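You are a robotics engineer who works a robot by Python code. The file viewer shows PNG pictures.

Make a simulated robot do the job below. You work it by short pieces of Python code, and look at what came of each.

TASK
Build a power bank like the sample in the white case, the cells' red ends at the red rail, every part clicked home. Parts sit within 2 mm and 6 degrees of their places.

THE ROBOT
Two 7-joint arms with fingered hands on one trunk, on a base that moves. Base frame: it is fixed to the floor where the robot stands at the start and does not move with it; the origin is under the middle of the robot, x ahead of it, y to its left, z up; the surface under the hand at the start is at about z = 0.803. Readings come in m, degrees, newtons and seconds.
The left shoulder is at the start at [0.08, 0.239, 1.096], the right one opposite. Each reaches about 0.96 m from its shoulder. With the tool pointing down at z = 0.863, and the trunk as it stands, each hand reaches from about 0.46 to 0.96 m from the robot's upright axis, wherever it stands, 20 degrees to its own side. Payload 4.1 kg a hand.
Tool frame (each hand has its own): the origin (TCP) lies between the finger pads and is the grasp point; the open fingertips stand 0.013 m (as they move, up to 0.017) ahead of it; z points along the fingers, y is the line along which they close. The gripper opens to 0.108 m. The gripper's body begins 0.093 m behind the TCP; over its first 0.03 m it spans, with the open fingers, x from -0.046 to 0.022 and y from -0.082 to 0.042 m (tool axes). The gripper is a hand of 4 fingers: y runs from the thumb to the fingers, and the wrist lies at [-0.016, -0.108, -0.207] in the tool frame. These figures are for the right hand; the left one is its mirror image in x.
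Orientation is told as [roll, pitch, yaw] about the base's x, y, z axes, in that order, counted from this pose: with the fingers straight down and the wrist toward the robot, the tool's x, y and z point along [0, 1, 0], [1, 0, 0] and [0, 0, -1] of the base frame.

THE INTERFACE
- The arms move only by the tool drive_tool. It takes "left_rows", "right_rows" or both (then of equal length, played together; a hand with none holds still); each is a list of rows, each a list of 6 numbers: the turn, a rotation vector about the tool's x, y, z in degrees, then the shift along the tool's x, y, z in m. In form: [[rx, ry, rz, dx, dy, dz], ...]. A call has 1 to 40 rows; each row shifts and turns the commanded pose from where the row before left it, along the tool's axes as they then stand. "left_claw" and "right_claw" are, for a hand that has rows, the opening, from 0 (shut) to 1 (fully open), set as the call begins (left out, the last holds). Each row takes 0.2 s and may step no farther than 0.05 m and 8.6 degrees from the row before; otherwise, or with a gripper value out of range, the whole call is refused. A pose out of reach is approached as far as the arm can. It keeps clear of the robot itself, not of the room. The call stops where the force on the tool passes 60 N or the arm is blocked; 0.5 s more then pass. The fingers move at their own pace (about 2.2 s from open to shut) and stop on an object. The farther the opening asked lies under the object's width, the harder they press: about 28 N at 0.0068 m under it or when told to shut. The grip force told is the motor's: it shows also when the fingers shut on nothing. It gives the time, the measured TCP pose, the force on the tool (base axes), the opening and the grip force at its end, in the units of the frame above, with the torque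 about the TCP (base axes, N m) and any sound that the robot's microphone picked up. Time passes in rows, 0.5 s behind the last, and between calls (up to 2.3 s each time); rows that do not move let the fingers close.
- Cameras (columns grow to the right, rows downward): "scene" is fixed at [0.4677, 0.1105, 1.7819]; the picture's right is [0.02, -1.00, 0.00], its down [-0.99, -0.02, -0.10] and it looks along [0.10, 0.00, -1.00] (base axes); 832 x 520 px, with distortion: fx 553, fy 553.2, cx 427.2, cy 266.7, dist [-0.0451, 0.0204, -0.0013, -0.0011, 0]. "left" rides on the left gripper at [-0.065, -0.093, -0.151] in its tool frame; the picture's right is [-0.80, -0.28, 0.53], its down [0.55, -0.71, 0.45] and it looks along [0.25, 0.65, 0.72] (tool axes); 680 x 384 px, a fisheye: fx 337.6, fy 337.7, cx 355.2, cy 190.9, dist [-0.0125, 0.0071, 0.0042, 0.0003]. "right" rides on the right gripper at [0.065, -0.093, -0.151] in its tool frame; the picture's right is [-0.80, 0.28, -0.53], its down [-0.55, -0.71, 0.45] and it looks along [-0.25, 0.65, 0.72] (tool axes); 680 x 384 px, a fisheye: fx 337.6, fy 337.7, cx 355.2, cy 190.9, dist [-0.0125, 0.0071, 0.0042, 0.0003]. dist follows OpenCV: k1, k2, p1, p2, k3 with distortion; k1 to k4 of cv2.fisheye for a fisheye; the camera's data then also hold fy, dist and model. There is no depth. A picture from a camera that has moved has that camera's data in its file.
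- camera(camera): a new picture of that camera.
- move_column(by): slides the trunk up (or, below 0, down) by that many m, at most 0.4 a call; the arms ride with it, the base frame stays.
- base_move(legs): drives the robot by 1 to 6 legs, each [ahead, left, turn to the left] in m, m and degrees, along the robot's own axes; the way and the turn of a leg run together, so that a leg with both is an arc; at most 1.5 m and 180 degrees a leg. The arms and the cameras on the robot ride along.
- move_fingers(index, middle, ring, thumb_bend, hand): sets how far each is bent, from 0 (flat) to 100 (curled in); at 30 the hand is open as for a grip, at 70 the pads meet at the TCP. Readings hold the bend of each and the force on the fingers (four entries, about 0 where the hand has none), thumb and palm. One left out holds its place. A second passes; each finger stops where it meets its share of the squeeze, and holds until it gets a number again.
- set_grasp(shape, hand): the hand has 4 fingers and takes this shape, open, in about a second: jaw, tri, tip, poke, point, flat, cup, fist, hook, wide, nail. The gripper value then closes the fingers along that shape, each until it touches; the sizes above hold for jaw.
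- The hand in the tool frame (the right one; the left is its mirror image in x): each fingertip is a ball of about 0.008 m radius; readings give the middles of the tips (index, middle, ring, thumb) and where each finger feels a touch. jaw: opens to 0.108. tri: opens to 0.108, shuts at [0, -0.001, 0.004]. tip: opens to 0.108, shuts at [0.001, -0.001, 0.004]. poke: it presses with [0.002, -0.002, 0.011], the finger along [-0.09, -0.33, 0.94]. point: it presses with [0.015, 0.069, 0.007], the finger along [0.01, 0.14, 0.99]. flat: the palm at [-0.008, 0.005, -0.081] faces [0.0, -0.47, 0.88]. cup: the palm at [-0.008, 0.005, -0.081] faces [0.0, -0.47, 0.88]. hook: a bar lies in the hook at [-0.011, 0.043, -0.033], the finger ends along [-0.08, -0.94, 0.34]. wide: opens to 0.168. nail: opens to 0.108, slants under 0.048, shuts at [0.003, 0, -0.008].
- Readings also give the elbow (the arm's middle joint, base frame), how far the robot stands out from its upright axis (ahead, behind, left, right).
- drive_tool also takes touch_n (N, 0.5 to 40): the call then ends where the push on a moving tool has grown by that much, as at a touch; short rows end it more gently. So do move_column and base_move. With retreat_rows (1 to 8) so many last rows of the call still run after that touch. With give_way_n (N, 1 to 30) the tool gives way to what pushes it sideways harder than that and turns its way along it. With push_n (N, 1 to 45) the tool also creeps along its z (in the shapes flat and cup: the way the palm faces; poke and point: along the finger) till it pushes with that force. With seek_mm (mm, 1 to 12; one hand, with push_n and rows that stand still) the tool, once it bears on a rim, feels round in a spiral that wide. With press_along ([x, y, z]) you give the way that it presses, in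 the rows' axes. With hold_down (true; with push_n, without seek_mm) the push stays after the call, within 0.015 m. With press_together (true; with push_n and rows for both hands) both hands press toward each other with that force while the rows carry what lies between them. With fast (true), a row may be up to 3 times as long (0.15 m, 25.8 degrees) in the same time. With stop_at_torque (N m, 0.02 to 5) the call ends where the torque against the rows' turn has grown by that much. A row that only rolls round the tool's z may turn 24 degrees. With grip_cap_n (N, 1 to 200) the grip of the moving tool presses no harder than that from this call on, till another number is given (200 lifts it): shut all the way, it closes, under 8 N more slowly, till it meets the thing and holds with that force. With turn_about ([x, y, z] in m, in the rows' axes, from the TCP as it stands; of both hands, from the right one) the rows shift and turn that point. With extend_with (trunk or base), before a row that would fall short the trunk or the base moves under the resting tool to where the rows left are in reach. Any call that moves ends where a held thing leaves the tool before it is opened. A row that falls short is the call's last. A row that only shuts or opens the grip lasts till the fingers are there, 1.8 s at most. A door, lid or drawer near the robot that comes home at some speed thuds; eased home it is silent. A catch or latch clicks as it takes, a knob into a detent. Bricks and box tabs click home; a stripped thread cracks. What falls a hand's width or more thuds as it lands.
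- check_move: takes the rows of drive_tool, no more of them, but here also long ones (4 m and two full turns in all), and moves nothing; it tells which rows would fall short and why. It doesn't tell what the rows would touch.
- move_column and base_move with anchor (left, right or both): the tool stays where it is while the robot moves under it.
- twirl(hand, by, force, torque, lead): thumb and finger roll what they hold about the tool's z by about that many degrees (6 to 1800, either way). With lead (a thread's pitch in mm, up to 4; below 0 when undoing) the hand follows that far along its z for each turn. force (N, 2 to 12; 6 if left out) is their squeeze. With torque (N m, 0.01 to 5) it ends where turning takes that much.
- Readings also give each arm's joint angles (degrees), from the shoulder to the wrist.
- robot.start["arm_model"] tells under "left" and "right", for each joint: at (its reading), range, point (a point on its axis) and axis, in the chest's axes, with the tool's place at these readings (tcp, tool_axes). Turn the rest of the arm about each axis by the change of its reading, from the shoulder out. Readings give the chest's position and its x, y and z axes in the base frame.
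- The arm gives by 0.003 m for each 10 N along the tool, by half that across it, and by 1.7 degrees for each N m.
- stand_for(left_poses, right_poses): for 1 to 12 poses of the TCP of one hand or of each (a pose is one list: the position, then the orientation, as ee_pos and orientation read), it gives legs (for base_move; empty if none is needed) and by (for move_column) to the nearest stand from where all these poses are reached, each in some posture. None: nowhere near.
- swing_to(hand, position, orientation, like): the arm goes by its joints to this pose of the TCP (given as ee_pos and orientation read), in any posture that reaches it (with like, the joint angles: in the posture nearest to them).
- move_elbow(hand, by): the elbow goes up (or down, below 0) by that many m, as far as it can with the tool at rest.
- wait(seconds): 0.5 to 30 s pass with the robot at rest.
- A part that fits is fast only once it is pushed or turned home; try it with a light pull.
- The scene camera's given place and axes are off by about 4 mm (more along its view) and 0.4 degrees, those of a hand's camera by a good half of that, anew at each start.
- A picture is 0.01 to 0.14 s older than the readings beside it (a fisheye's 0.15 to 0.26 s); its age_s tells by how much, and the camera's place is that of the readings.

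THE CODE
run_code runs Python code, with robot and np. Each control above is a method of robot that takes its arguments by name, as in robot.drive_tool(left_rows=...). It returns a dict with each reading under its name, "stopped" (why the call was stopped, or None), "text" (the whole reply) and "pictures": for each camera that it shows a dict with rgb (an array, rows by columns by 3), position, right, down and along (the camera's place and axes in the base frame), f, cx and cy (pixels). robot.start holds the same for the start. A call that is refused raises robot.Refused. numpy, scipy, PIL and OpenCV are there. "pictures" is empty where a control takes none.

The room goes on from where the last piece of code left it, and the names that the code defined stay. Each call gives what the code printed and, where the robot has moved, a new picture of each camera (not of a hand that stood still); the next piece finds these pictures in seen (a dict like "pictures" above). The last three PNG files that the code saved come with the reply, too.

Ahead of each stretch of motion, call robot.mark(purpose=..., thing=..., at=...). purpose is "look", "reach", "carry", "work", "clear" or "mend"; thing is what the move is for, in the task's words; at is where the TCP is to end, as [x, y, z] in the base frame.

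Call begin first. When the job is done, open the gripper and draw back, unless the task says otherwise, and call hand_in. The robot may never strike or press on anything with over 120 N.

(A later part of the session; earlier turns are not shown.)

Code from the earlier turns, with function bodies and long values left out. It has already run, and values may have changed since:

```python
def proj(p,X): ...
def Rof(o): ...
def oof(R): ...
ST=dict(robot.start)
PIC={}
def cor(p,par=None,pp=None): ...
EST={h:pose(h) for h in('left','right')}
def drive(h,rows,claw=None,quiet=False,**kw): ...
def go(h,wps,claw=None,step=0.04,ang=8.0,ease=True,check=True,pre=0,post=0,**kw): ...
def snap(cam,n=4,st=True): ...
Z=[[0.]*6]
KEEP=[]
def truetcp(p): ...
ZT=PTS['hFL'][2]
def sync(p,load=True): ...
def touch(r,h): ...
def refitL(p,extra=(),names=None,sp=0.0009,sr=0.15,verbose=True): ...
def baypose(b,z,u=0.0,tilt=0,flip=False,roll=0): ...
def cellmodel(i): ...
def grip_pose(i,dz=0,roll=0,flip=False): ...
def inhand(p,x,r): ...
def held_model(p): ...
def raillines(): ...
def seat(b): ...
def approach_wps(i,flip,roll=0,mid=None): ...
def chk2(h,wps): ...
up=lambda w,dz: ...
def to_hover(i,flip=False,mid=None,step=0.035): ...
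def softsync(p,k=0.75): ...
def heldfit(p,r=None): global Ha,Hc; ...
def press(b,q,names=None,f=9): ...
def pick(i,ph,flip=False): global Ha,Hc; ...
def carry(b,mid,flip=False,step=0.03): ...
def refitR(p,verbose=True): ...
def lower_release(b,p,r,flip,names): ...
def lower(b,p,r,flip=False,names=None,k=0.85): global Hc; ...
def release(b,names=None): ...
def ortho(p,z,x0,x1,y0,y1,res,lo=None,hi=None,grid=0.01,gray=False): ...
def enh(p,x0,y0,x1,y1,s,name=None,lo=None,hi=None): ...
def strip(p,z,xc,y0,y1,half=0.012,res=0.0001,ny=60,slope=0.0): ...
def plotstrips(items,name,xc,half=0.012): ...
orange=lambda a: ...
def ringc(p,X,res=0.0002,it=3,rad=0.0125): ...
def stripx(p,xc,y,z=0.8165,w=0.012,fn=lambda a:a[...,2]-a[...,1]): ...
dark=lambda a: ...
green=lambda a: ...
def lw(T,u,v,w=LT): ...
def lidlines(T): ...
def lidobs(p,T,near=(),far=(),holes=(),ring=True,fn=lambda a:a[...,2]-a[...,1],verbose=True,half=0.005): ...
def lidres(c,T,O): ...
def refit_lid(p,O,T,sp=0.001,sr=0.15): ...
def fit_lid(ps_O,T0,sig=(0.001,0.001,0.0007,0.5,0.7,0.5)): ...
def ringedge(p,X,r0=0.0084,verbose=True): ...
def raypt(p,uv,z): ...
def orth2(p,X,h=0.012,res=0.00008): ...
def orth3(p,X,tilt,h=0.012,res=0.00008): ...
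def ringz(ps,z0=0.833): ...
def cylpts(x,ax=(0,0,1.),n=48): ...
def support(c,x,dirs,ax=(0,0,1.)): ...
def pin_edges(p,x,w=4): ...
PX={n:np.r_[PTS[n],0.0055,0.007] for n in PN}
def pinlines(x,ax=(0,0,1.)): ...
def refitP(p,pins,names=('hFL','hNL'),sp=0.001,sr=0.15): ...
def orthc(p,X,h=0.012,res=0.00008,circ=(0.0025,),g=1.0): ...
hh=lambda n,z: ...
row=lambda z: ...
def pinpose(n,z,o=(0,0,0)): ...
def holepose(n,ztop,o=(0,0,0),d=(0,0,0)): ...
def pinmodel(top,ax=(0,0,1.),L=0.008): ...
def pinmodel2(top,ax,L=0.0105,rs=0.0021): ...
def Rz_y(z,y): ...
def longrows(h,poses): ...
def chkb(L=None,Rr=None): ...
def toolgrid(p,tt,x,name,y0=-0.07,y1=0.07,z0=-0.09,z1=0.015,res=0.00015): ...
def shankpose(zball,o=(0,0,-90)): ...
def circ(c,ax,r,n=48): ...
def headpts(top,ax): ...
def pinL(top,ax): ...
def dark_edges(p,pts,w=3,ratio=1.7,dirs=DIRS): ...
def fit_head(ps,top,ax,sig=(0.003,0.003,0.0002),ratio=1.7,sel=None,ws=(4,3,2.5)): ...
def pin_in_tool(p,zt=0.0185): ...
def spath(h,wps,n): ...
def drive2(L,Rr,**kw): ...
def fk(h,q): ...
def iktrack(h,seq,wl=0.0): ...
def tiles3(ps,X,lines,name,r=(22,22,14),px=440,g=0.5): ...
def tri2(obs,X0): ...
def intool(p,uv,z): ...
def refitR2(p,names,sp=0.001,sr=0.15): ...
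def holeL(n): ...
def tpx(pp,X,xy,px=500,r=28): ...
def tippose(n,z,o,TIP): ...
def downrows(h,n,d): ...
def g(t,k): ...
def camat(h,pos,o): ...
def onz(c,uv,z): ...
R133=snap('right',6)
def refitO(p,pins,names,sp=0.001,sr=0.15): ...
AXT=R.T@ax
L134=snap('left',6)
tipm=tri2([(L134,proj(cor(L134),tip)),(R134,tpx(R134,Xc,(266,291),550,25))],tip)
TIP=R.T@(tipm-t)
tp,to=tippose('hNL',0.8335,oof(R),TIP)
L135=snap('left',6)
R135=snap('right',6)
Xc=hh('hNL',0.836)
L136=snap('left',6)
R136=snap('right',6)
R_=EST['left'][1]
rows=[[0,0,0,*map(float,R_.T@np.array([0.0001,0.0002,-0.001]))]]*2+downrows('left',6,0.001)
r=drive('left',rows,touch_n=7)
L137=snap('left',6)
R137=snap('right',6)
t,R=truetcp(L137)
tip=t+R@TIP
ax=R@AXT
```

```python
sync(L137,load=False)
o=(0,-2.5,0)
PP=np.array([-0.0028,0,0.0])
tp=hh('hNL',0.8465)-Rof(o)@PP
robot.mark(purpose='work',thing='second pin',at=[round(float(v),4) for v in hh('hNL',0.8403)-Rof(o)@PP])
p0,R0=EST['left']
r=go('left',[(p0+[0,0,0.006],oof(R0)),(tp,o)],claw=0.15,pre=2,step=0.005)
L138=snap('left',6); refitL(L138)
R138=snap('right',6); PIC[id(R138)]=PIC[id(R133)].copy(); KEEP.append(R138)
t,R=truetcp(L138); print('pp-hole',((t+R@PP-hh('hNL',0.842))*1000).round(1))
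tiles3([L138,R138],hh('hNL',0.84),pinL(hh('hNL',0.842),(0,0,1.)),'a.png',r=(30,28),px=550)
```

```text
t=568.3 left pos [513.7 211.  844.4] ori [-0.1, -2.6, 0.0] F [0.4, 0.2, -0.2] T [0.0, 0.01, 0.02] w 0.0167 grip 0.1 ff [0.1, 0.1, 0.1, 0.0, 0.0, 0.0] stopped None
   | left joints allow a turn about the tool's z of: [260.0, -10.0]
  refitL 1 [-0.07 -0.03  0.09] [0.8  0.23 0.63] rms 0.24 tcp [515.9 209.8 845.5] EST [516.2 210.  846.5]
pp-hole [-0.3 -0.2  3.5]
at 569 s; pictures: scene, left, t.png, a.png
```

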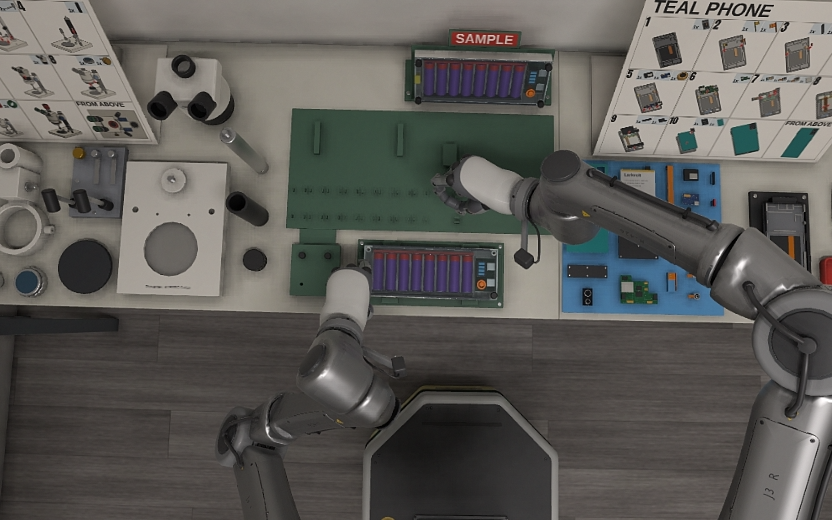

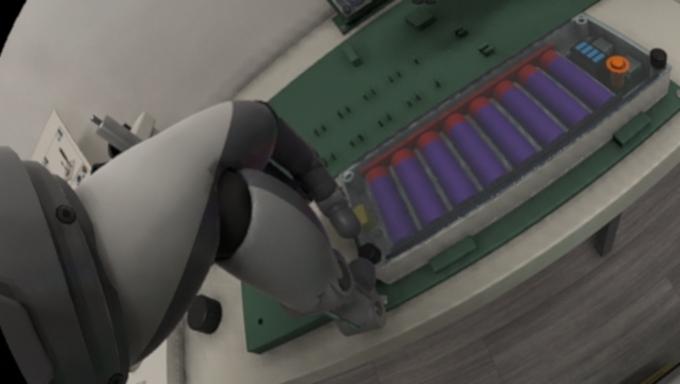

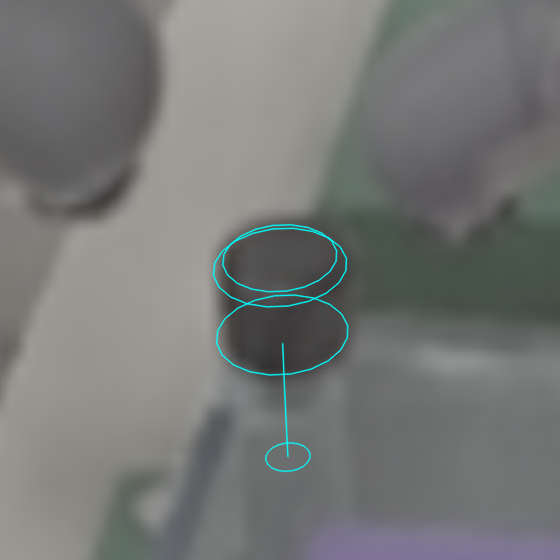

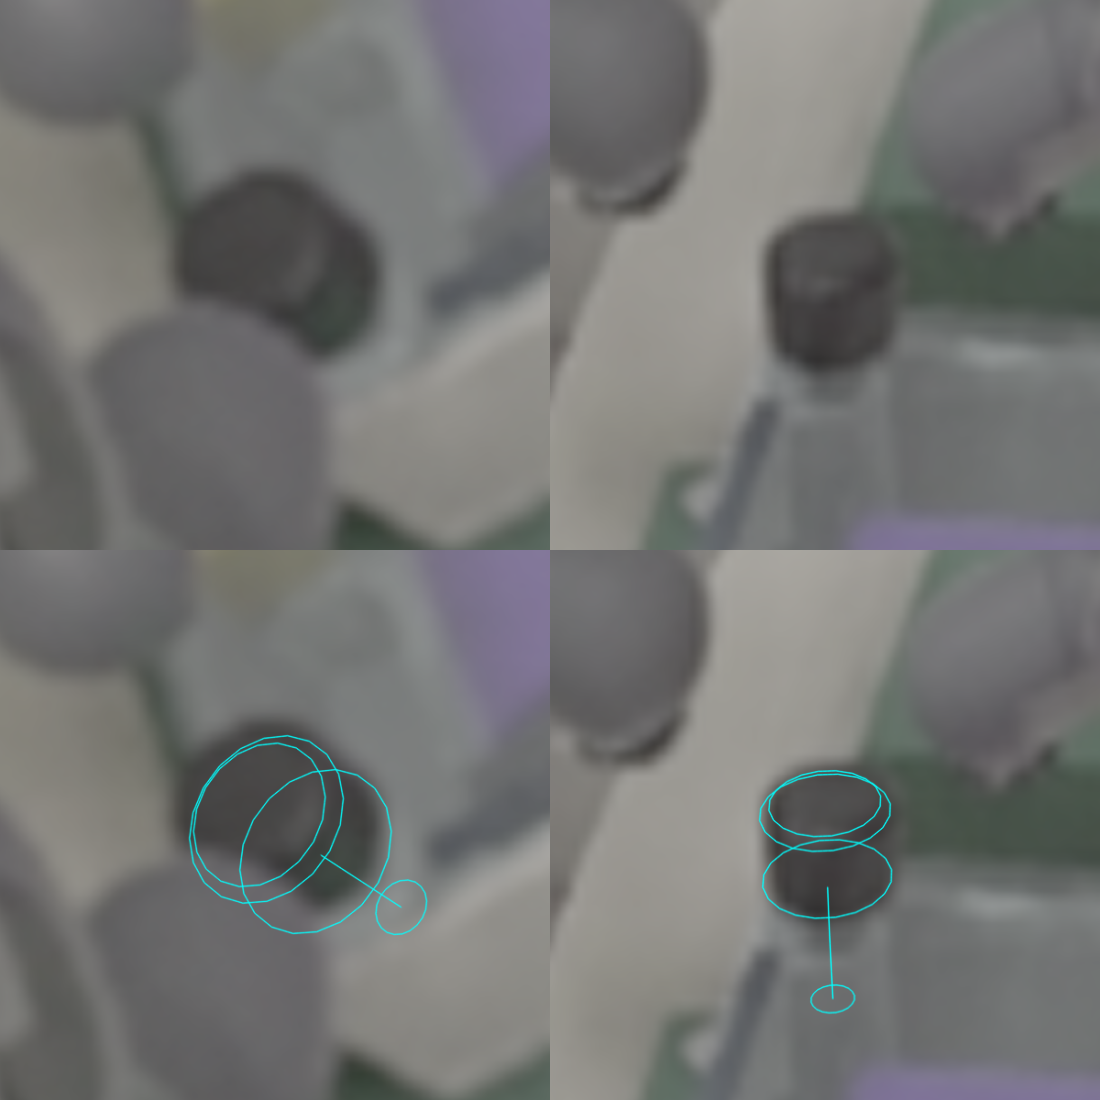

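```python
R_=EST['left'][1]
r=drive('left',[[0,0,0,*map(float,R_.T@np.array([0.0007,0.0002,0.0]))]]*2+Z,claw=0,grip_cap_n=8); touch(r,'left')
r=drive('left',downrows('left',9,0.0013),touch_n=18); touch(r,'left')
R139=snap('right',6); PIC[id(R139)]=PIC[id(R133)].copy(); KEEP.append(R139)
L139=snap('left',4); refitL(L139)
tiles3([L139,R139],hh('hNL',0.84),pinL(hh('hNL',0.8403),(0,0,1.)),'a.png',r=(30,28),px=550)
```

```text
t=570.8 left pos [516.5 211.9 844.5] ori [-0.1, -2.6, 0.0] F [-0.7, -1.2, -0.7] T [0.01, -0.02, 0.02] w 0.0 grip 7.3 ff [0.0, 0.1, 0.0, 0.0, 0.1, 0.1] stopped None
   | left joints allow a turn about the tool's z of: [260.0, -10.0]
['left_fingertips: [[-0.0039, 0.0061, -0.0072], [0.0086, -0.004, -0.0573], [0.0278, -0.0069, -0.0647], [-0.0037, -0.0056, -0.0079]]']
t=573.1 left pos [515.6 210.9 840.6] ori [-0.2, -3.2, 0.2] F [-0.4, 1.9, 13.2] T [-0.08, -0.03, -0.01] w 0.0 grip 8.2 ff [0.0, 0.1, 0.0, 0.1, 0.0, 0.0] stopped None
   | left joints allow a turn about the tool's z of: [260.0, -10.0]
   | heard: snap
['left_fingertips: [[-0.0042, 0.0055, -0.0085], [0.0091, -0.0032, -0.063], [0.027, -0.0054, -0.0714], [-0.0034, -0.0064, -0.0099]]', 'heard: snap']
  refitL 2 [0.   0.03 0.1 ] [ 0.24  0.35 -0.81] rms 0.27 tcp [517.1 209.9 840.2] EST [517.6 210.4 834.8]
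at 574 s; pictures: scene, left, t.png, a.png
```

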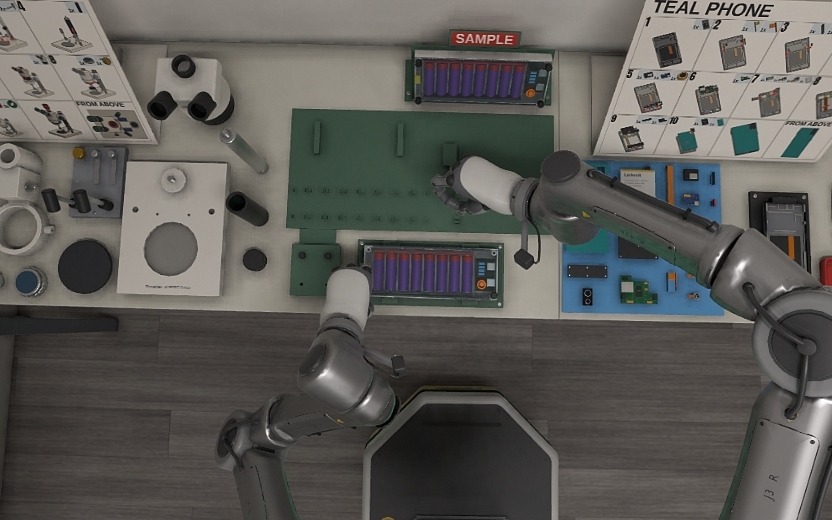

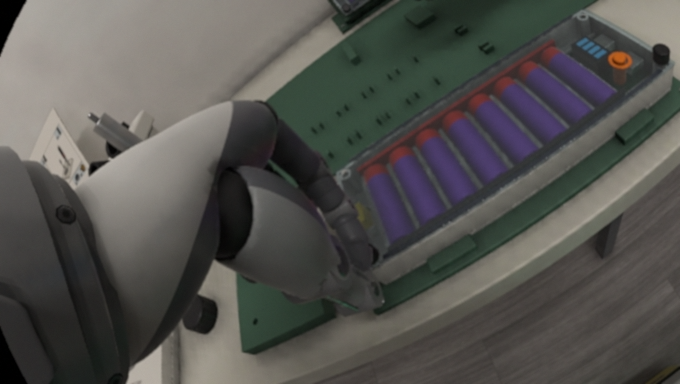

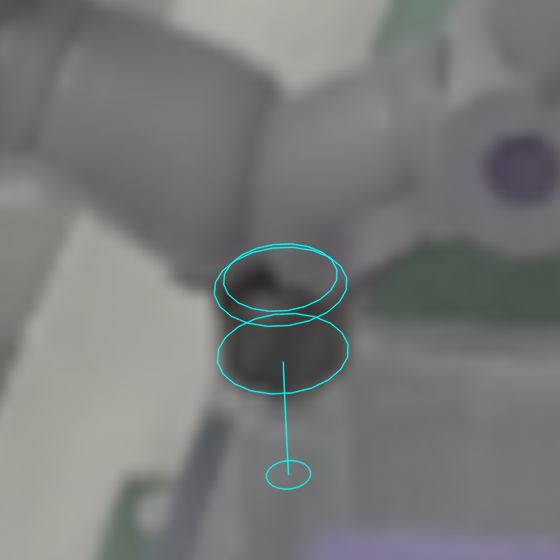

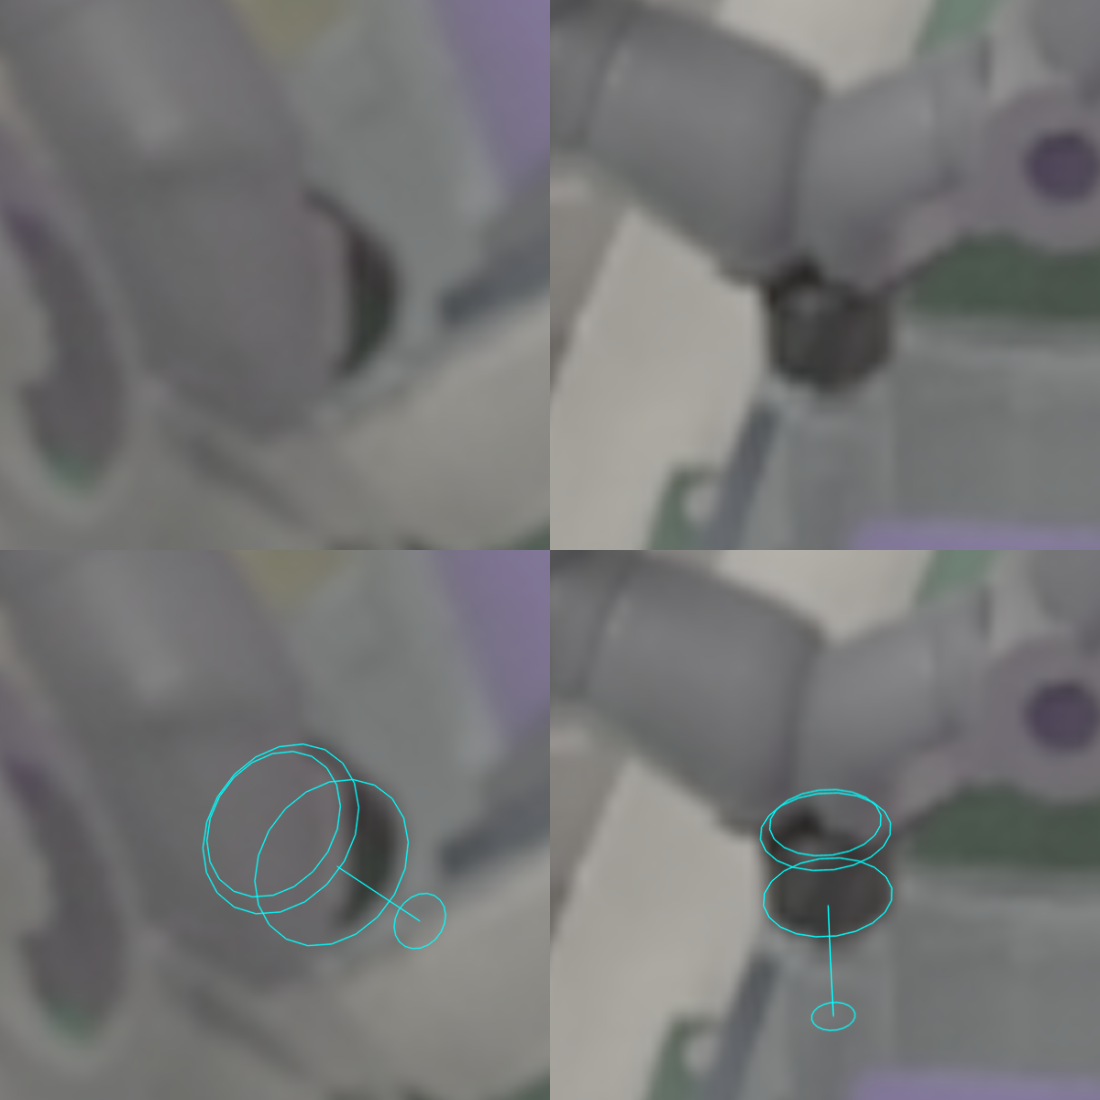

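```python
PH=np.array([-0.0025,0.001])
tp,to=pinpose('pin1',0.824,(0,0,0))
robot.mark(purpose='reach',thing='third pin',at=[round(float(v),4) for v in pinpose('pin1',0.815)[0]])
p0,R0=EST['left']
rows,sq=spath('left',[(p0+[0.001,0.002,0.018],R0,0.16),(np.array([0.552,0.272,0.86]),Rof((0,-1,0)),0.5),(tp+[-0.0005,-0.002,0.014],Rof(to),0.84),(tp,Rof(to),1.0)],13)
print(np.round([np.linalg.norm(w[3:]) for w in rows],3), robot.check_move(left_rows=rows)['text'][:60])
r=drive('left',rows,claw=0.2)
L140=snap('left',5); refitP(L140,['pin1','pin2'],names=('hFL',))
t,R=truetcp(L140); print('pin in tool',(R.T@(PX['pin1'][:3]-t)*1000).round(1))
R140=snap('right',5); PIC[id(R140)]=PIC[id(R133)].copy(); KEEP.append(R140)
ln=pinlines(PX['pin1'])+pinlines(PX['pin2'])
tiles3([L140,R140],PX['pin1'][:3],ln,'a.png',r=(40,35),px=500)
```

```text
[0.005 0.009 0.006 0.015 0.022 0.022 0.018 0.02  0.018 0.012 0.008 0.006 0.003] every row is in reach
left fingertips at the last pose, as n
t=577.0 left pos [576.4 326.5 823.4] ori [0.1, -0.2, -0.2] F [-0.3, 0.2, -0.3] T [0.02, 0.04, 0.05] w 0.0213 grip 0.0 ff [0.1, 0.0, 0.1, 0.1, 0.0, 0.0] stopped None
   | left joints allow a turn about the tool's z of: [230.0, -30.0]
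  refitP [22, 26] 1 [0.   0.   0.03] [ 0.55 -0.64 -1.35] rms 0.2 tcp [578.3 324.9 822.7] [ 0.2 -0.2 -0.2] EST [578.3 325.  824. ]
pin in tool [-2.3  1.1 -0.7]
at 578 s; pictures: scene, left, t.png, a.png
```

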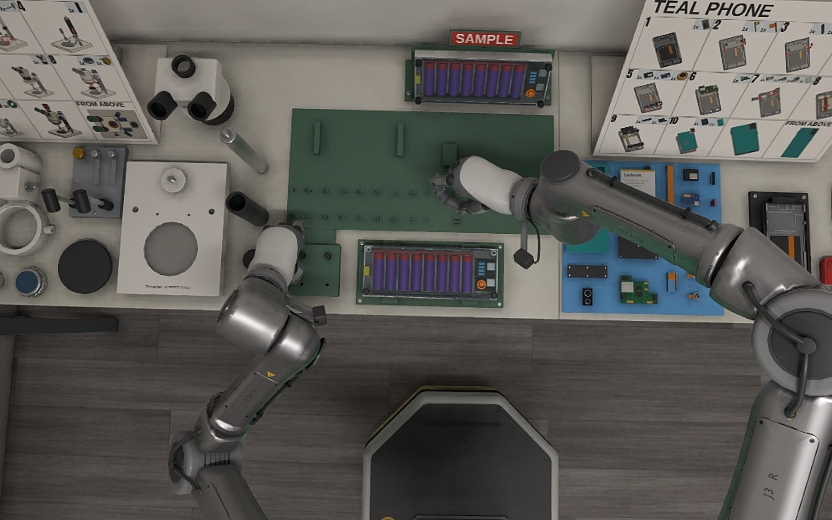

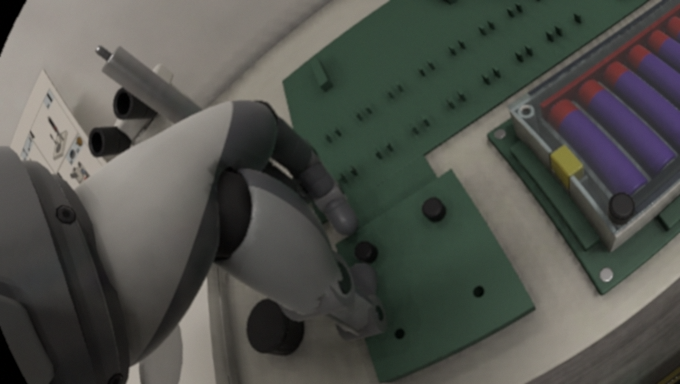

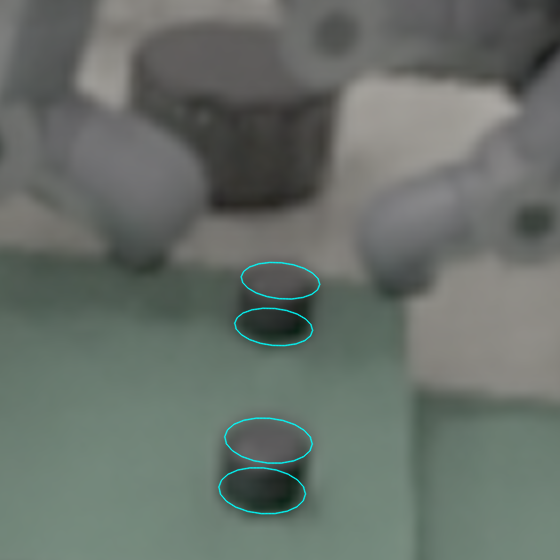

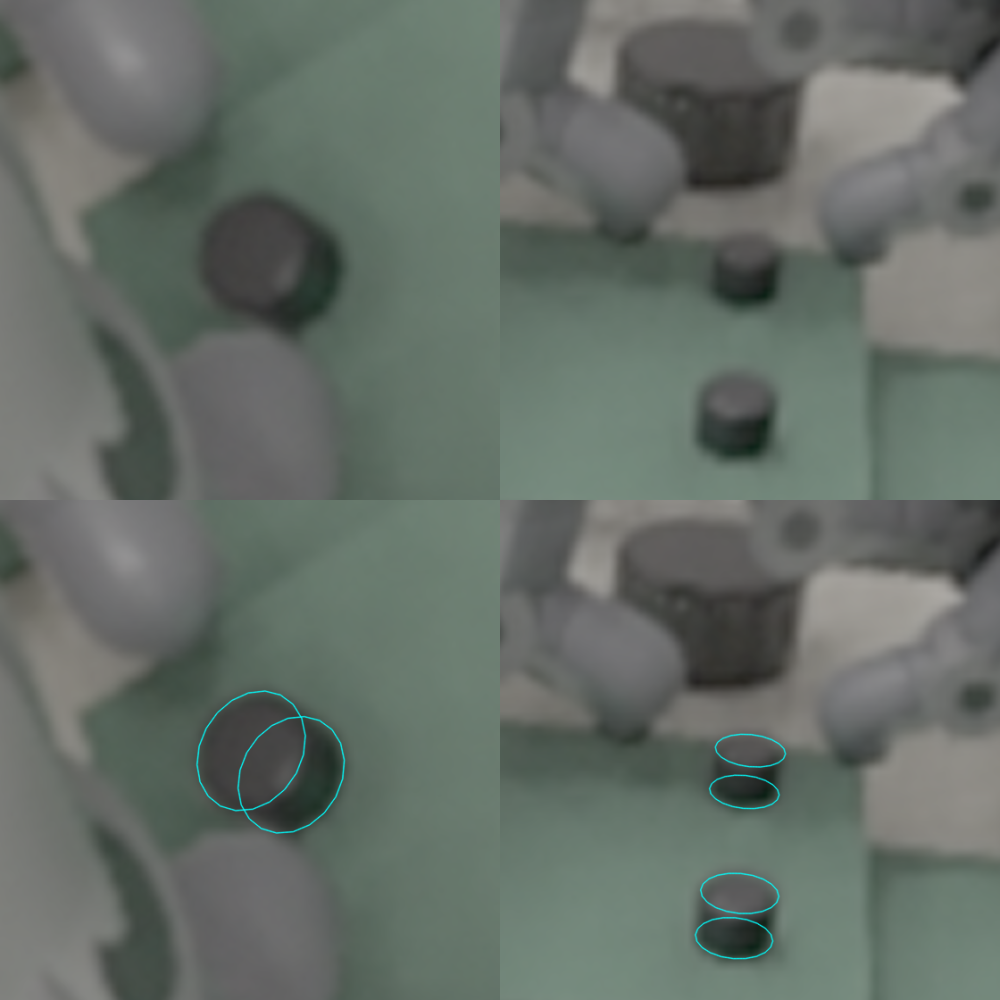

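```python
r=drive('left',downrows('left',2,0.0028)+downrows('left',1,0.001),touch_n=3)
r=drive('left',Z*3,push_n=5); touch(r,'left')
r=drive('left',Z*4,claw=0,push_n=5,grip_cap_n=7); touch(r,'left')
L141=snap('left',4); refitP(L141,['pin2'],names=('hFL',))
t,R=truetcp(L141); print('pin in tool',(R.T@(PX['pin1'][:3]-t)*1000).round(1), ST['left_ft_force'],ST['left_finger forces'])
R141=snap('right',4); PIC[id(R141)]=PIC[id(R133)].copy(); KEEP.append(R141)
tiles3([L141,R141],PX['pin1'][:3],ln,'a.png',r=(40,35),px=500)
```

```text
t=579.1 left pos [577.2 327.3 815.5] ori [0.1, -0.3, -0.2] F [-0.4, 0.6, -0.4] T [0.03, -0.05, -0.04] w 0.0213 grip 0.0 ff [0.0, 0.0, 0.0, 0.0, 0.1, 0.0] stopped None
   | left joints allow a turn about the tool's z of: [230.0, -40.0]
t=579.9 left pos [577.5 325.5 814.7] ori [0.1, -0.4, -0.1] F [0.3, 0.2, 5.9] T [0.01, -0.02, 0.0] w 0.0223 grip 0.1 ff [3.2, 0.0, 0.1, 0.0, 2.2, 0.1] stopped None
   | left joints allow a turn about the tool's z of: [230.0, -40.0]
['left_fingertips: [[-0.0015, 0.0183, -0.0077], [0.0091, -0.0036, -0.0511], [0.0272, -0.0077, -0.0601], [0.0006, -0.0193, -0.0089]]', 'left_touch: [[-0.0063, 0.0163, 0.0012], -, -, [-0.0053, -0.0149, -0.0001]]']
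t=581.2 left pos [576.4 324.4 812.2] ori [-0.1, -0.2, -0.2] F [0.6, 0.9, 2.8] T [-0.03, 0.01, -0.04] w 0.0109 grip 6.6 ff [7.4, 0.0, 0.1, 0.0, 6.0, 0.0] stopped None
   | left joints allow a turn about the tool's z of: [230.0, -40.0]
['left_fingertips: [[-0.0031, 0.0125, -0.0087], [0.0096, -0.0045, -0.0555], [0.0274, -0.0083, -0.0637], [-0.0021, -0.0112, -0.0087]]', 'left_touch: [[-0.0041, 0.0078, -0.0065], -, -, [-0.0027, -0.0045, -0.0064]]']
  refitP [28] 1 [ 0.03 -0.   -0.06] [0.89 0.97 0.79] rms 0.25 tcp [578.6 324.1 813.8] [-0.  -0.1 -0.3] EST [576.4 324.4 812.2]
pin in tool [-1.5  0.7 -9.7] [0.1, 0.4, 3.5] [8.5, 0.1, 0.0, 0.0, 6.4, 0.0]
at 582 s; pictures: scene, left, t.png, a.png
```

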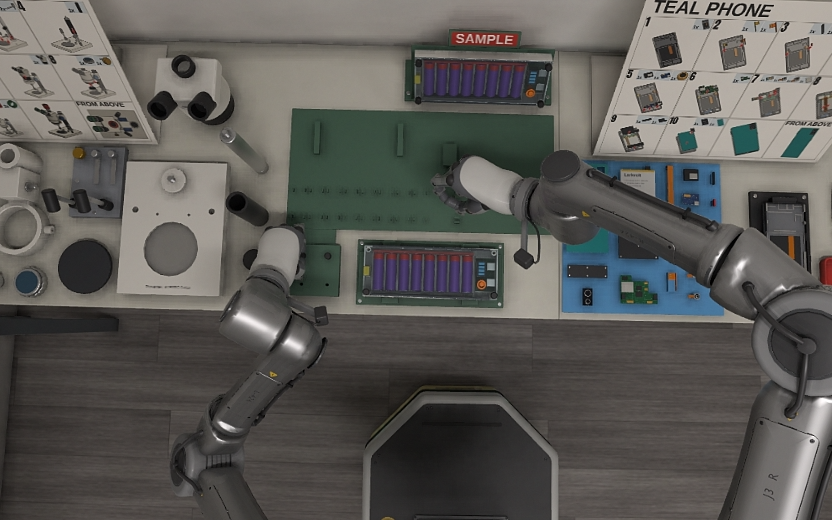

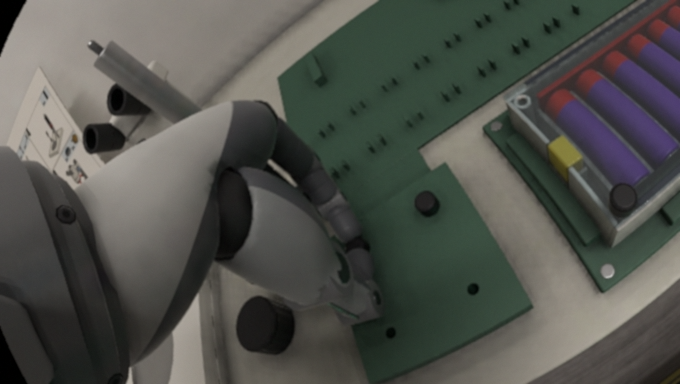

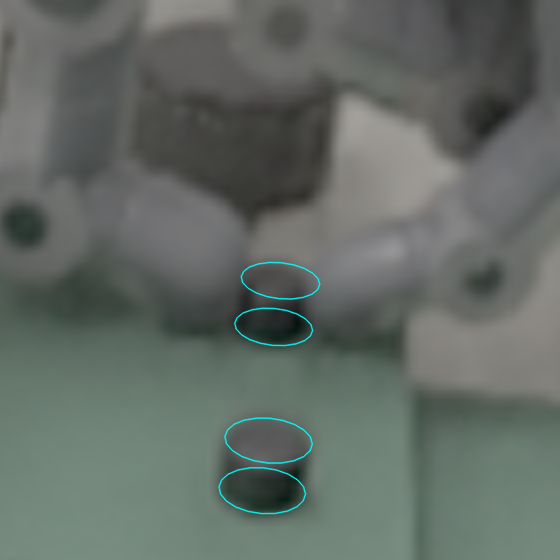

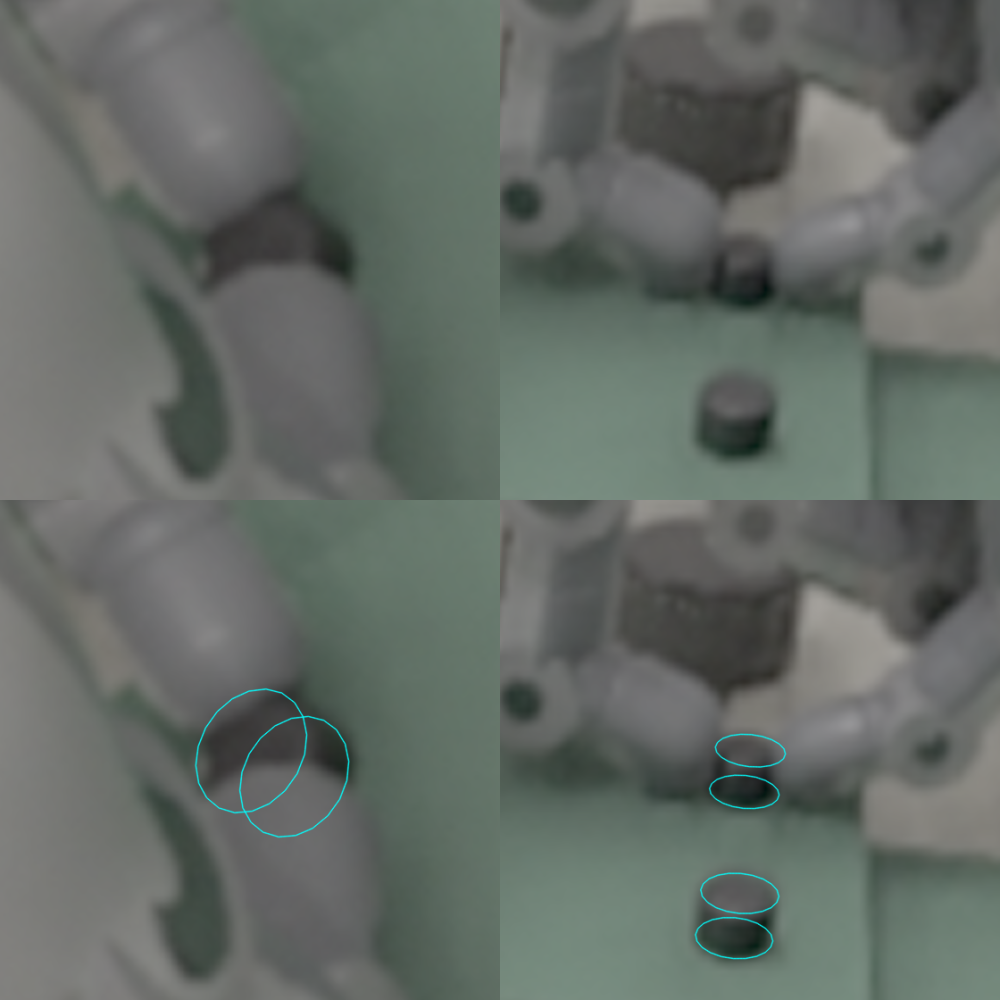

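```python
robot.mark(purpose='carry',thing='third pin',at=[0.578,0.3245,0.847])
r=drive('left',downrows('left',2,-0.002)+downrows('left',3,-0.004)+downrows('left',2,-0.007)+downrows('left',1,-0.004)); touch(r,'left')
L142=snap('left',6); refitP(L142,['pin2'],names=('hFL',))
R142=snap('right',6); PIC[id(R142)]=PIC[id(R133)].copy(); KEEP.append(R142)
t,R=truetcp(L142); top=t+R@np.array([-0.0025,0.0007,-0.0085])
print(ST['left_finger forces'])
Xc=top-[0,0,0.008]
tiles3([L142,R142],Xc,pinL(top,(0,0,1.)),'a.png',r=(28,18),px=550)
```

```text
t=584.4 left pos [575.9 326.7 845.9] ori [0.0, -0.1, -0.2] F [0.0, -0.1, 1.1] T [0.01, -0.01, 0.0] w 0.0083 grip 6.8 ff [5.2, 0.0, 0.0, 0.0, 5.1, 0.1] stopped None
   | left joints allow a turn about the tool's z of: [230.0, -30.0]
['left_fingertips: [[-0.0026, 0.0134, -0.0076], [0.0094, -0.0025, -0.063], [0.0268, -0.0043, -0.0711], [-0.0021, -0.0112, -0.0087]]', 'left_touch: [[-0.002, 0.0078, -0.0076], -, -, [-0.0032, -0.0044, -0.0074]]']
  refitP [25] 1 [ 0.02 -0.01 -0.02] [ 0.72 -0.79  0.11] rms 0.18 tcp [577.8 324.5 846.3] [ 0.1 -0.  -0.3] EST [576.4 324.4 846.2]
[5.2, 0.1, 0.0, 0.0, 5.1, 0.0]
at 585 s; pictures: scene, left, t.png, a.png
```

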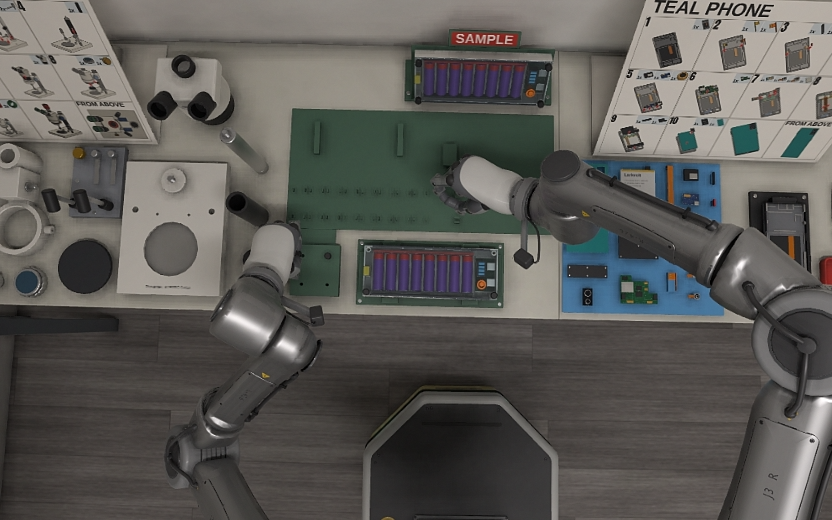

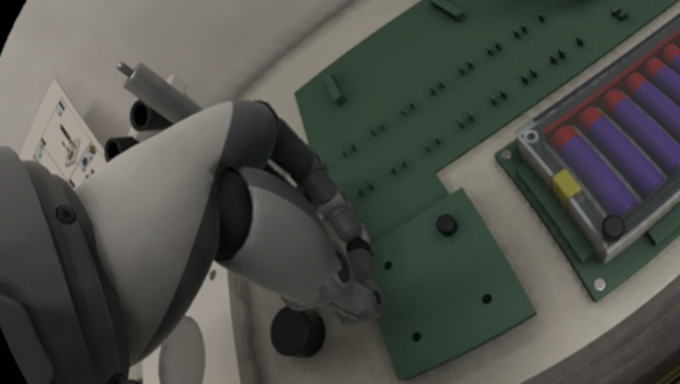

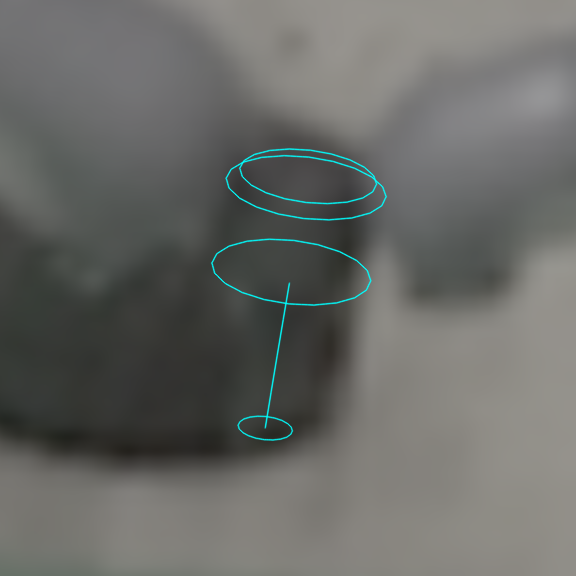

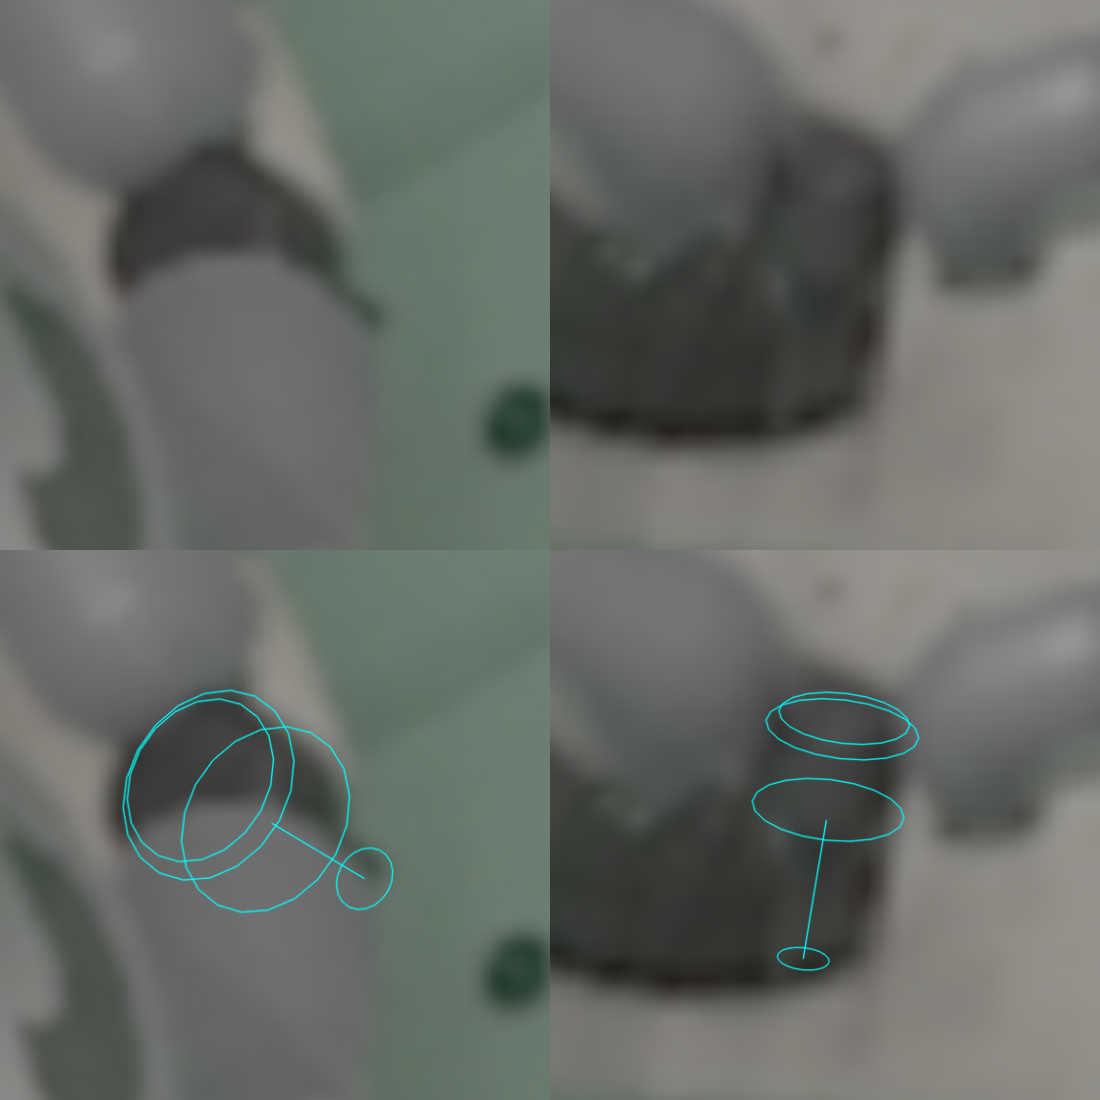

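```python
TIP=np.array([-0.0023,0.0005,0.009]); AXT=np.array([0,0,-1.])
sync(L142,load=False)
o=(0,0,0)
tp,to=tippose('hFL',0.837,o,TIP); print(tp)
robot.mark(purpose='carry',thing='third pin',at=[round(float(v),4) for v in tippose('hFL',0.823,o,TIP)[0]])
p0=EST['left'][0]
rows,sq=spath('left',[(np.r_[(p0[:2]+tp[:2])/2,0.853],Rof(o),0.45),(tp+[-0.0005,0.006,0.004],Rof(o),0.85),(tp+[0,0.0007,0],Rof(o),1.0)],14)
print(np.round([np.linalg.norm(w[3:]) for w in rows],3))
r=drive('left',rows); touch(r,'left')
L143=snap('left',6); refitL(L143,names=['hFL','hFR','btn','yel'])
R143=snap('right',6); PIC[id(R143)]=PIC[id(R133)].copy(); KEEP.append(R143)
t,R=truetcp(L143); tip=t+R@TIP; ax=R@AXT; print('tip-hole',((tip-hh('hFL',0.8323))*1000).round(1),np.degrees(ax[:2]).round(1))
Xc=hh('hFL',0.840)
tiles3([L143,R143],Xc,pinL(tip+0.0185*ax,ax)+holeL('hFL'),'a.png',r=(30,25),px=550)
```

```text
[0.5897 0.2089 0.846 ]
[0.004 0.009 0.011 0.011 0.011 0.011 0.011 0.013 0.013 0.011 0.007 0.004 0.003 0.001]
t=588.7 left pos [590.7 210.9 845.5] ori [0.0, -0.2, 0.3] F [-0.8, 0.2, 1.1] T [0.0, 0.01, 0.0] w 0.0089 grip 6.6 ff [5.2, 0.0, 0.0, 0.1, 4.9, 0.0] stopped None
   | left joints allow a turn about the tool's z of: [250.0, -20.0]
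['left_fingertips: [[-0.0026, 0.0134, -0.0076], [0.0094, -0.0025, -0.063], [0.0268, -0.0043, -0.0711], [-0.0021, -0.0112, -0.0087]]', 'left_touch: [[-0.0018, 0.0069, -0.0085], -, -, [-0.002, -0.0055, -0.0085]]']
  refitL 2 [-0.11  0.01  0.15] [-1.47  0.47 -0.36] rms 0.49 tcp [590.5 210.3 845.5] EST [589.7 209.6 846. ]
tip-hole [0.8 1.4 4.2] [-0.1  0. ]
at 590 s; pictures: scene, left, t.png, a.png
```

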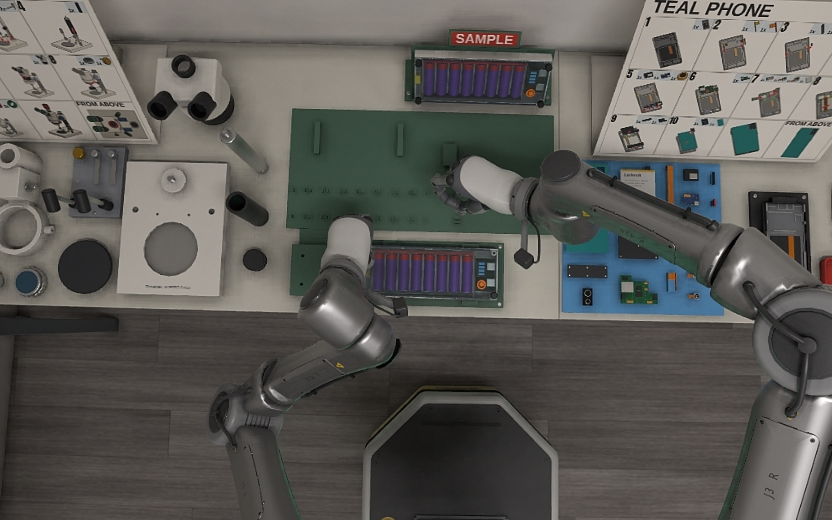

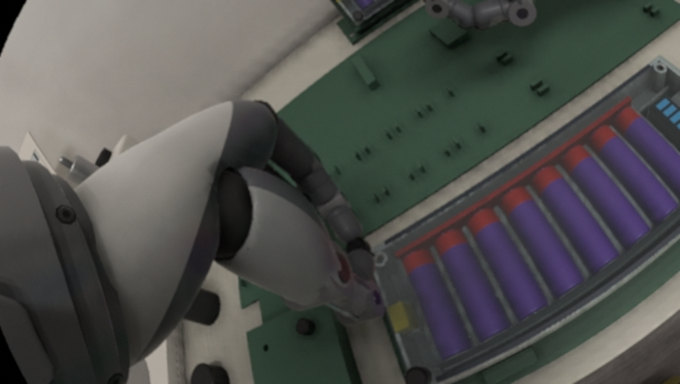

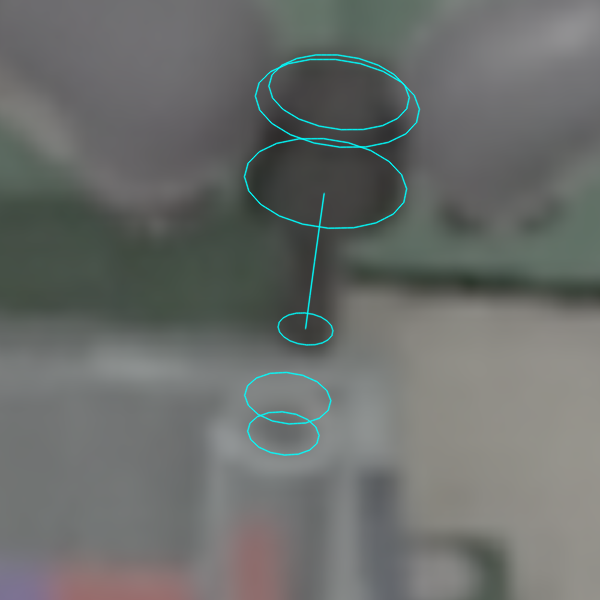

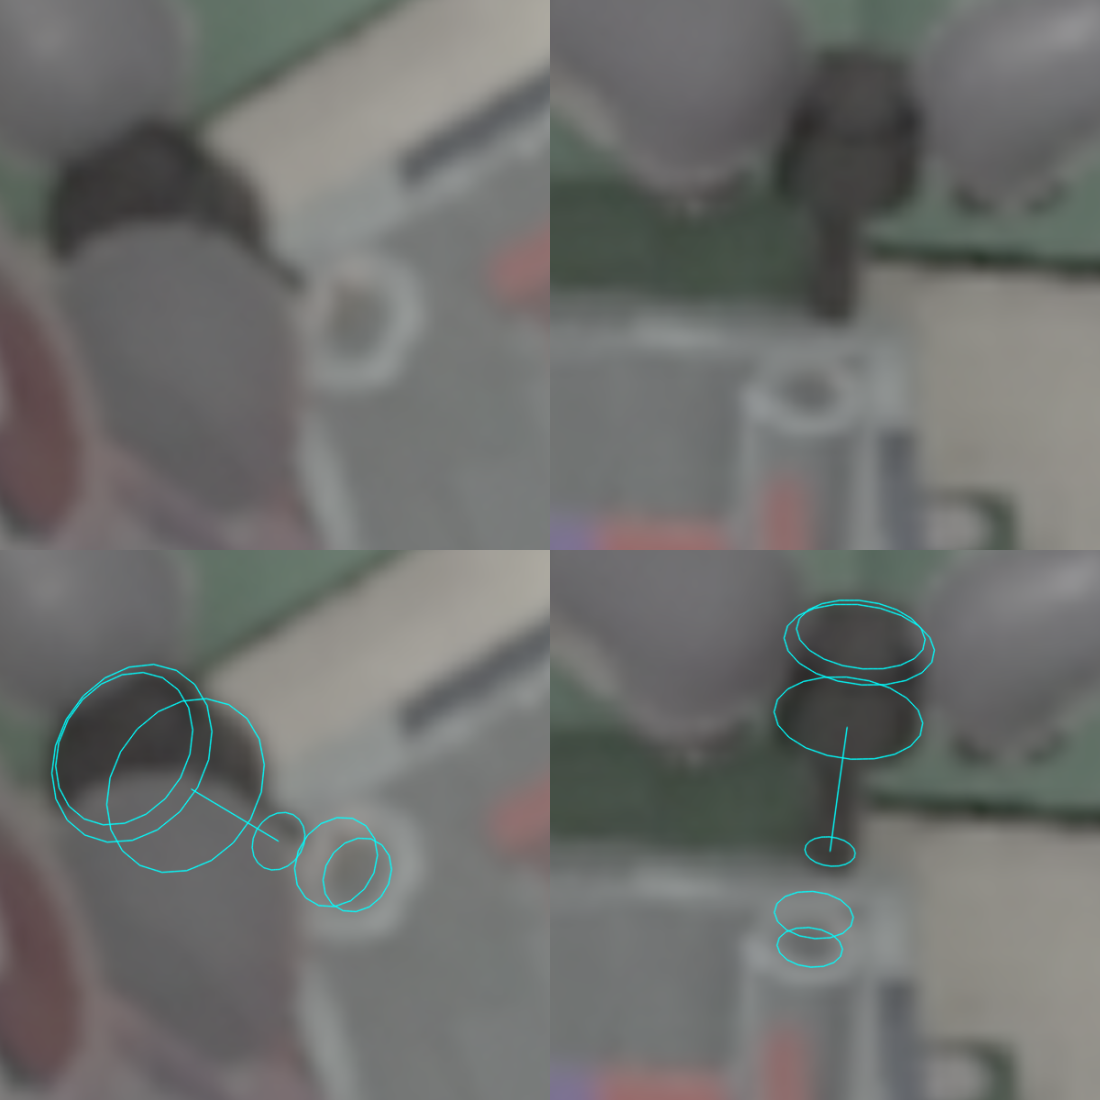

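```python
tipm=tri2([(L143,tpx(L143,Xc,(278,293),550,30)),(R143,tpx(R143,Xc,(283,308),550,25))],tip)
hc=tip+0.0145*ax
hd=tri2([(L143,proj(cor(L143),hc)+np.array([-1,5])/9.17),(R143,proj(cor(R143),hc)+np.array([-6,2])/11)],hc)
hm=tri2([(L143,tpx(L143,Xc,(359,322),550,30)),(R143,tpx(R143,Xc,(257,393),550,25))],hh('hFL',ZT))
a=(hd-tipm); print(np.linalg.norm(a)); a/=np.linalg.norm(a); print('tilt',np.degrees(a[:2]).round(1))
print((hh('hFL',ZT)*1000).round(1),'tip-hole',((tipm-hm)*1000).round(1))
```

```text
tri [591.3 208.4 836.1] [-0.01 -0.01 -0.01  0.01]
tri [590.7 208.2 850.9] [ 0.13  0.11  0.2  -0.14]
tri [590.  206.2 830. ] [-0.01 -0.01 -0.02  0.01]
0.01477687459111948
tilt [-2.5 -0.7]
[590.2 206.6 829.5] tip-hole [1.4 2.2 6.1]
at 590 s; pictures: none, as the robot has not moved
```

```python
TIP=R.T@(tipm-t); AXT=R.T@a
sync(L143,load=False)
o=np.array(oof(R))+[-0.4,2.5,0]
tp,to=tippose('hFL',0.8336,o,TIP); tp=tp+[-0.0001,-0.0001,0]; print(((tp-EST['left'][0])*1000).round(1))
r=go('left',[(tp,to)],step=0.0015,ang=1.2,touch_n=2.5)
L144=snap('left',6); refitL(L144,names=['hFL','hFR','btn','yel'])
R144=snap('right',6); PIC[id(R144)]=PIC[id(R133)].copy(); KEEP.append(R144)
t,R=truetcp(L144); tip=t+R@TIP; ax=R@AXT; print('tip-hole',((tip-hh('hFL',0.8323))*1000).round(1),np.degrees(ax[:2]).round(1))
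Xc=hh('hFL',0.836)
tiles3([L144,R144],Xc,pinL(tip+0.0185*ax,ax)+holeL('hFL'),'a.png',r=(25,22),px=550)
```

```text
[-0.8 -1.8 -2.5]
t=591.0 left pos [588.5 208.3 843.6] ori [-0.5, 2.2, 0.5] F [0.8, 0.7, 0.1] T [0.03, -0.04, 0.03] w 0.0088 grip 6.7 ff [5.9, 0.1, 0.1, 0.1, 5.9, 0.0] stopped None
   | left joints allow a turn about the tool's z of: [240.0, -90.0]
  refitL 1 [ 0.03 -0.    0.01] [ 0.09  0.37 -0.29] rms 0.1 tcp [589.7 207.3 843.7] EST [589.7 208.5 843.1]
tip-hole [-0.  -1.3  1.9] [-0.1 -0.2]
at 592 s; pictures: scene, t.png, a.png
```

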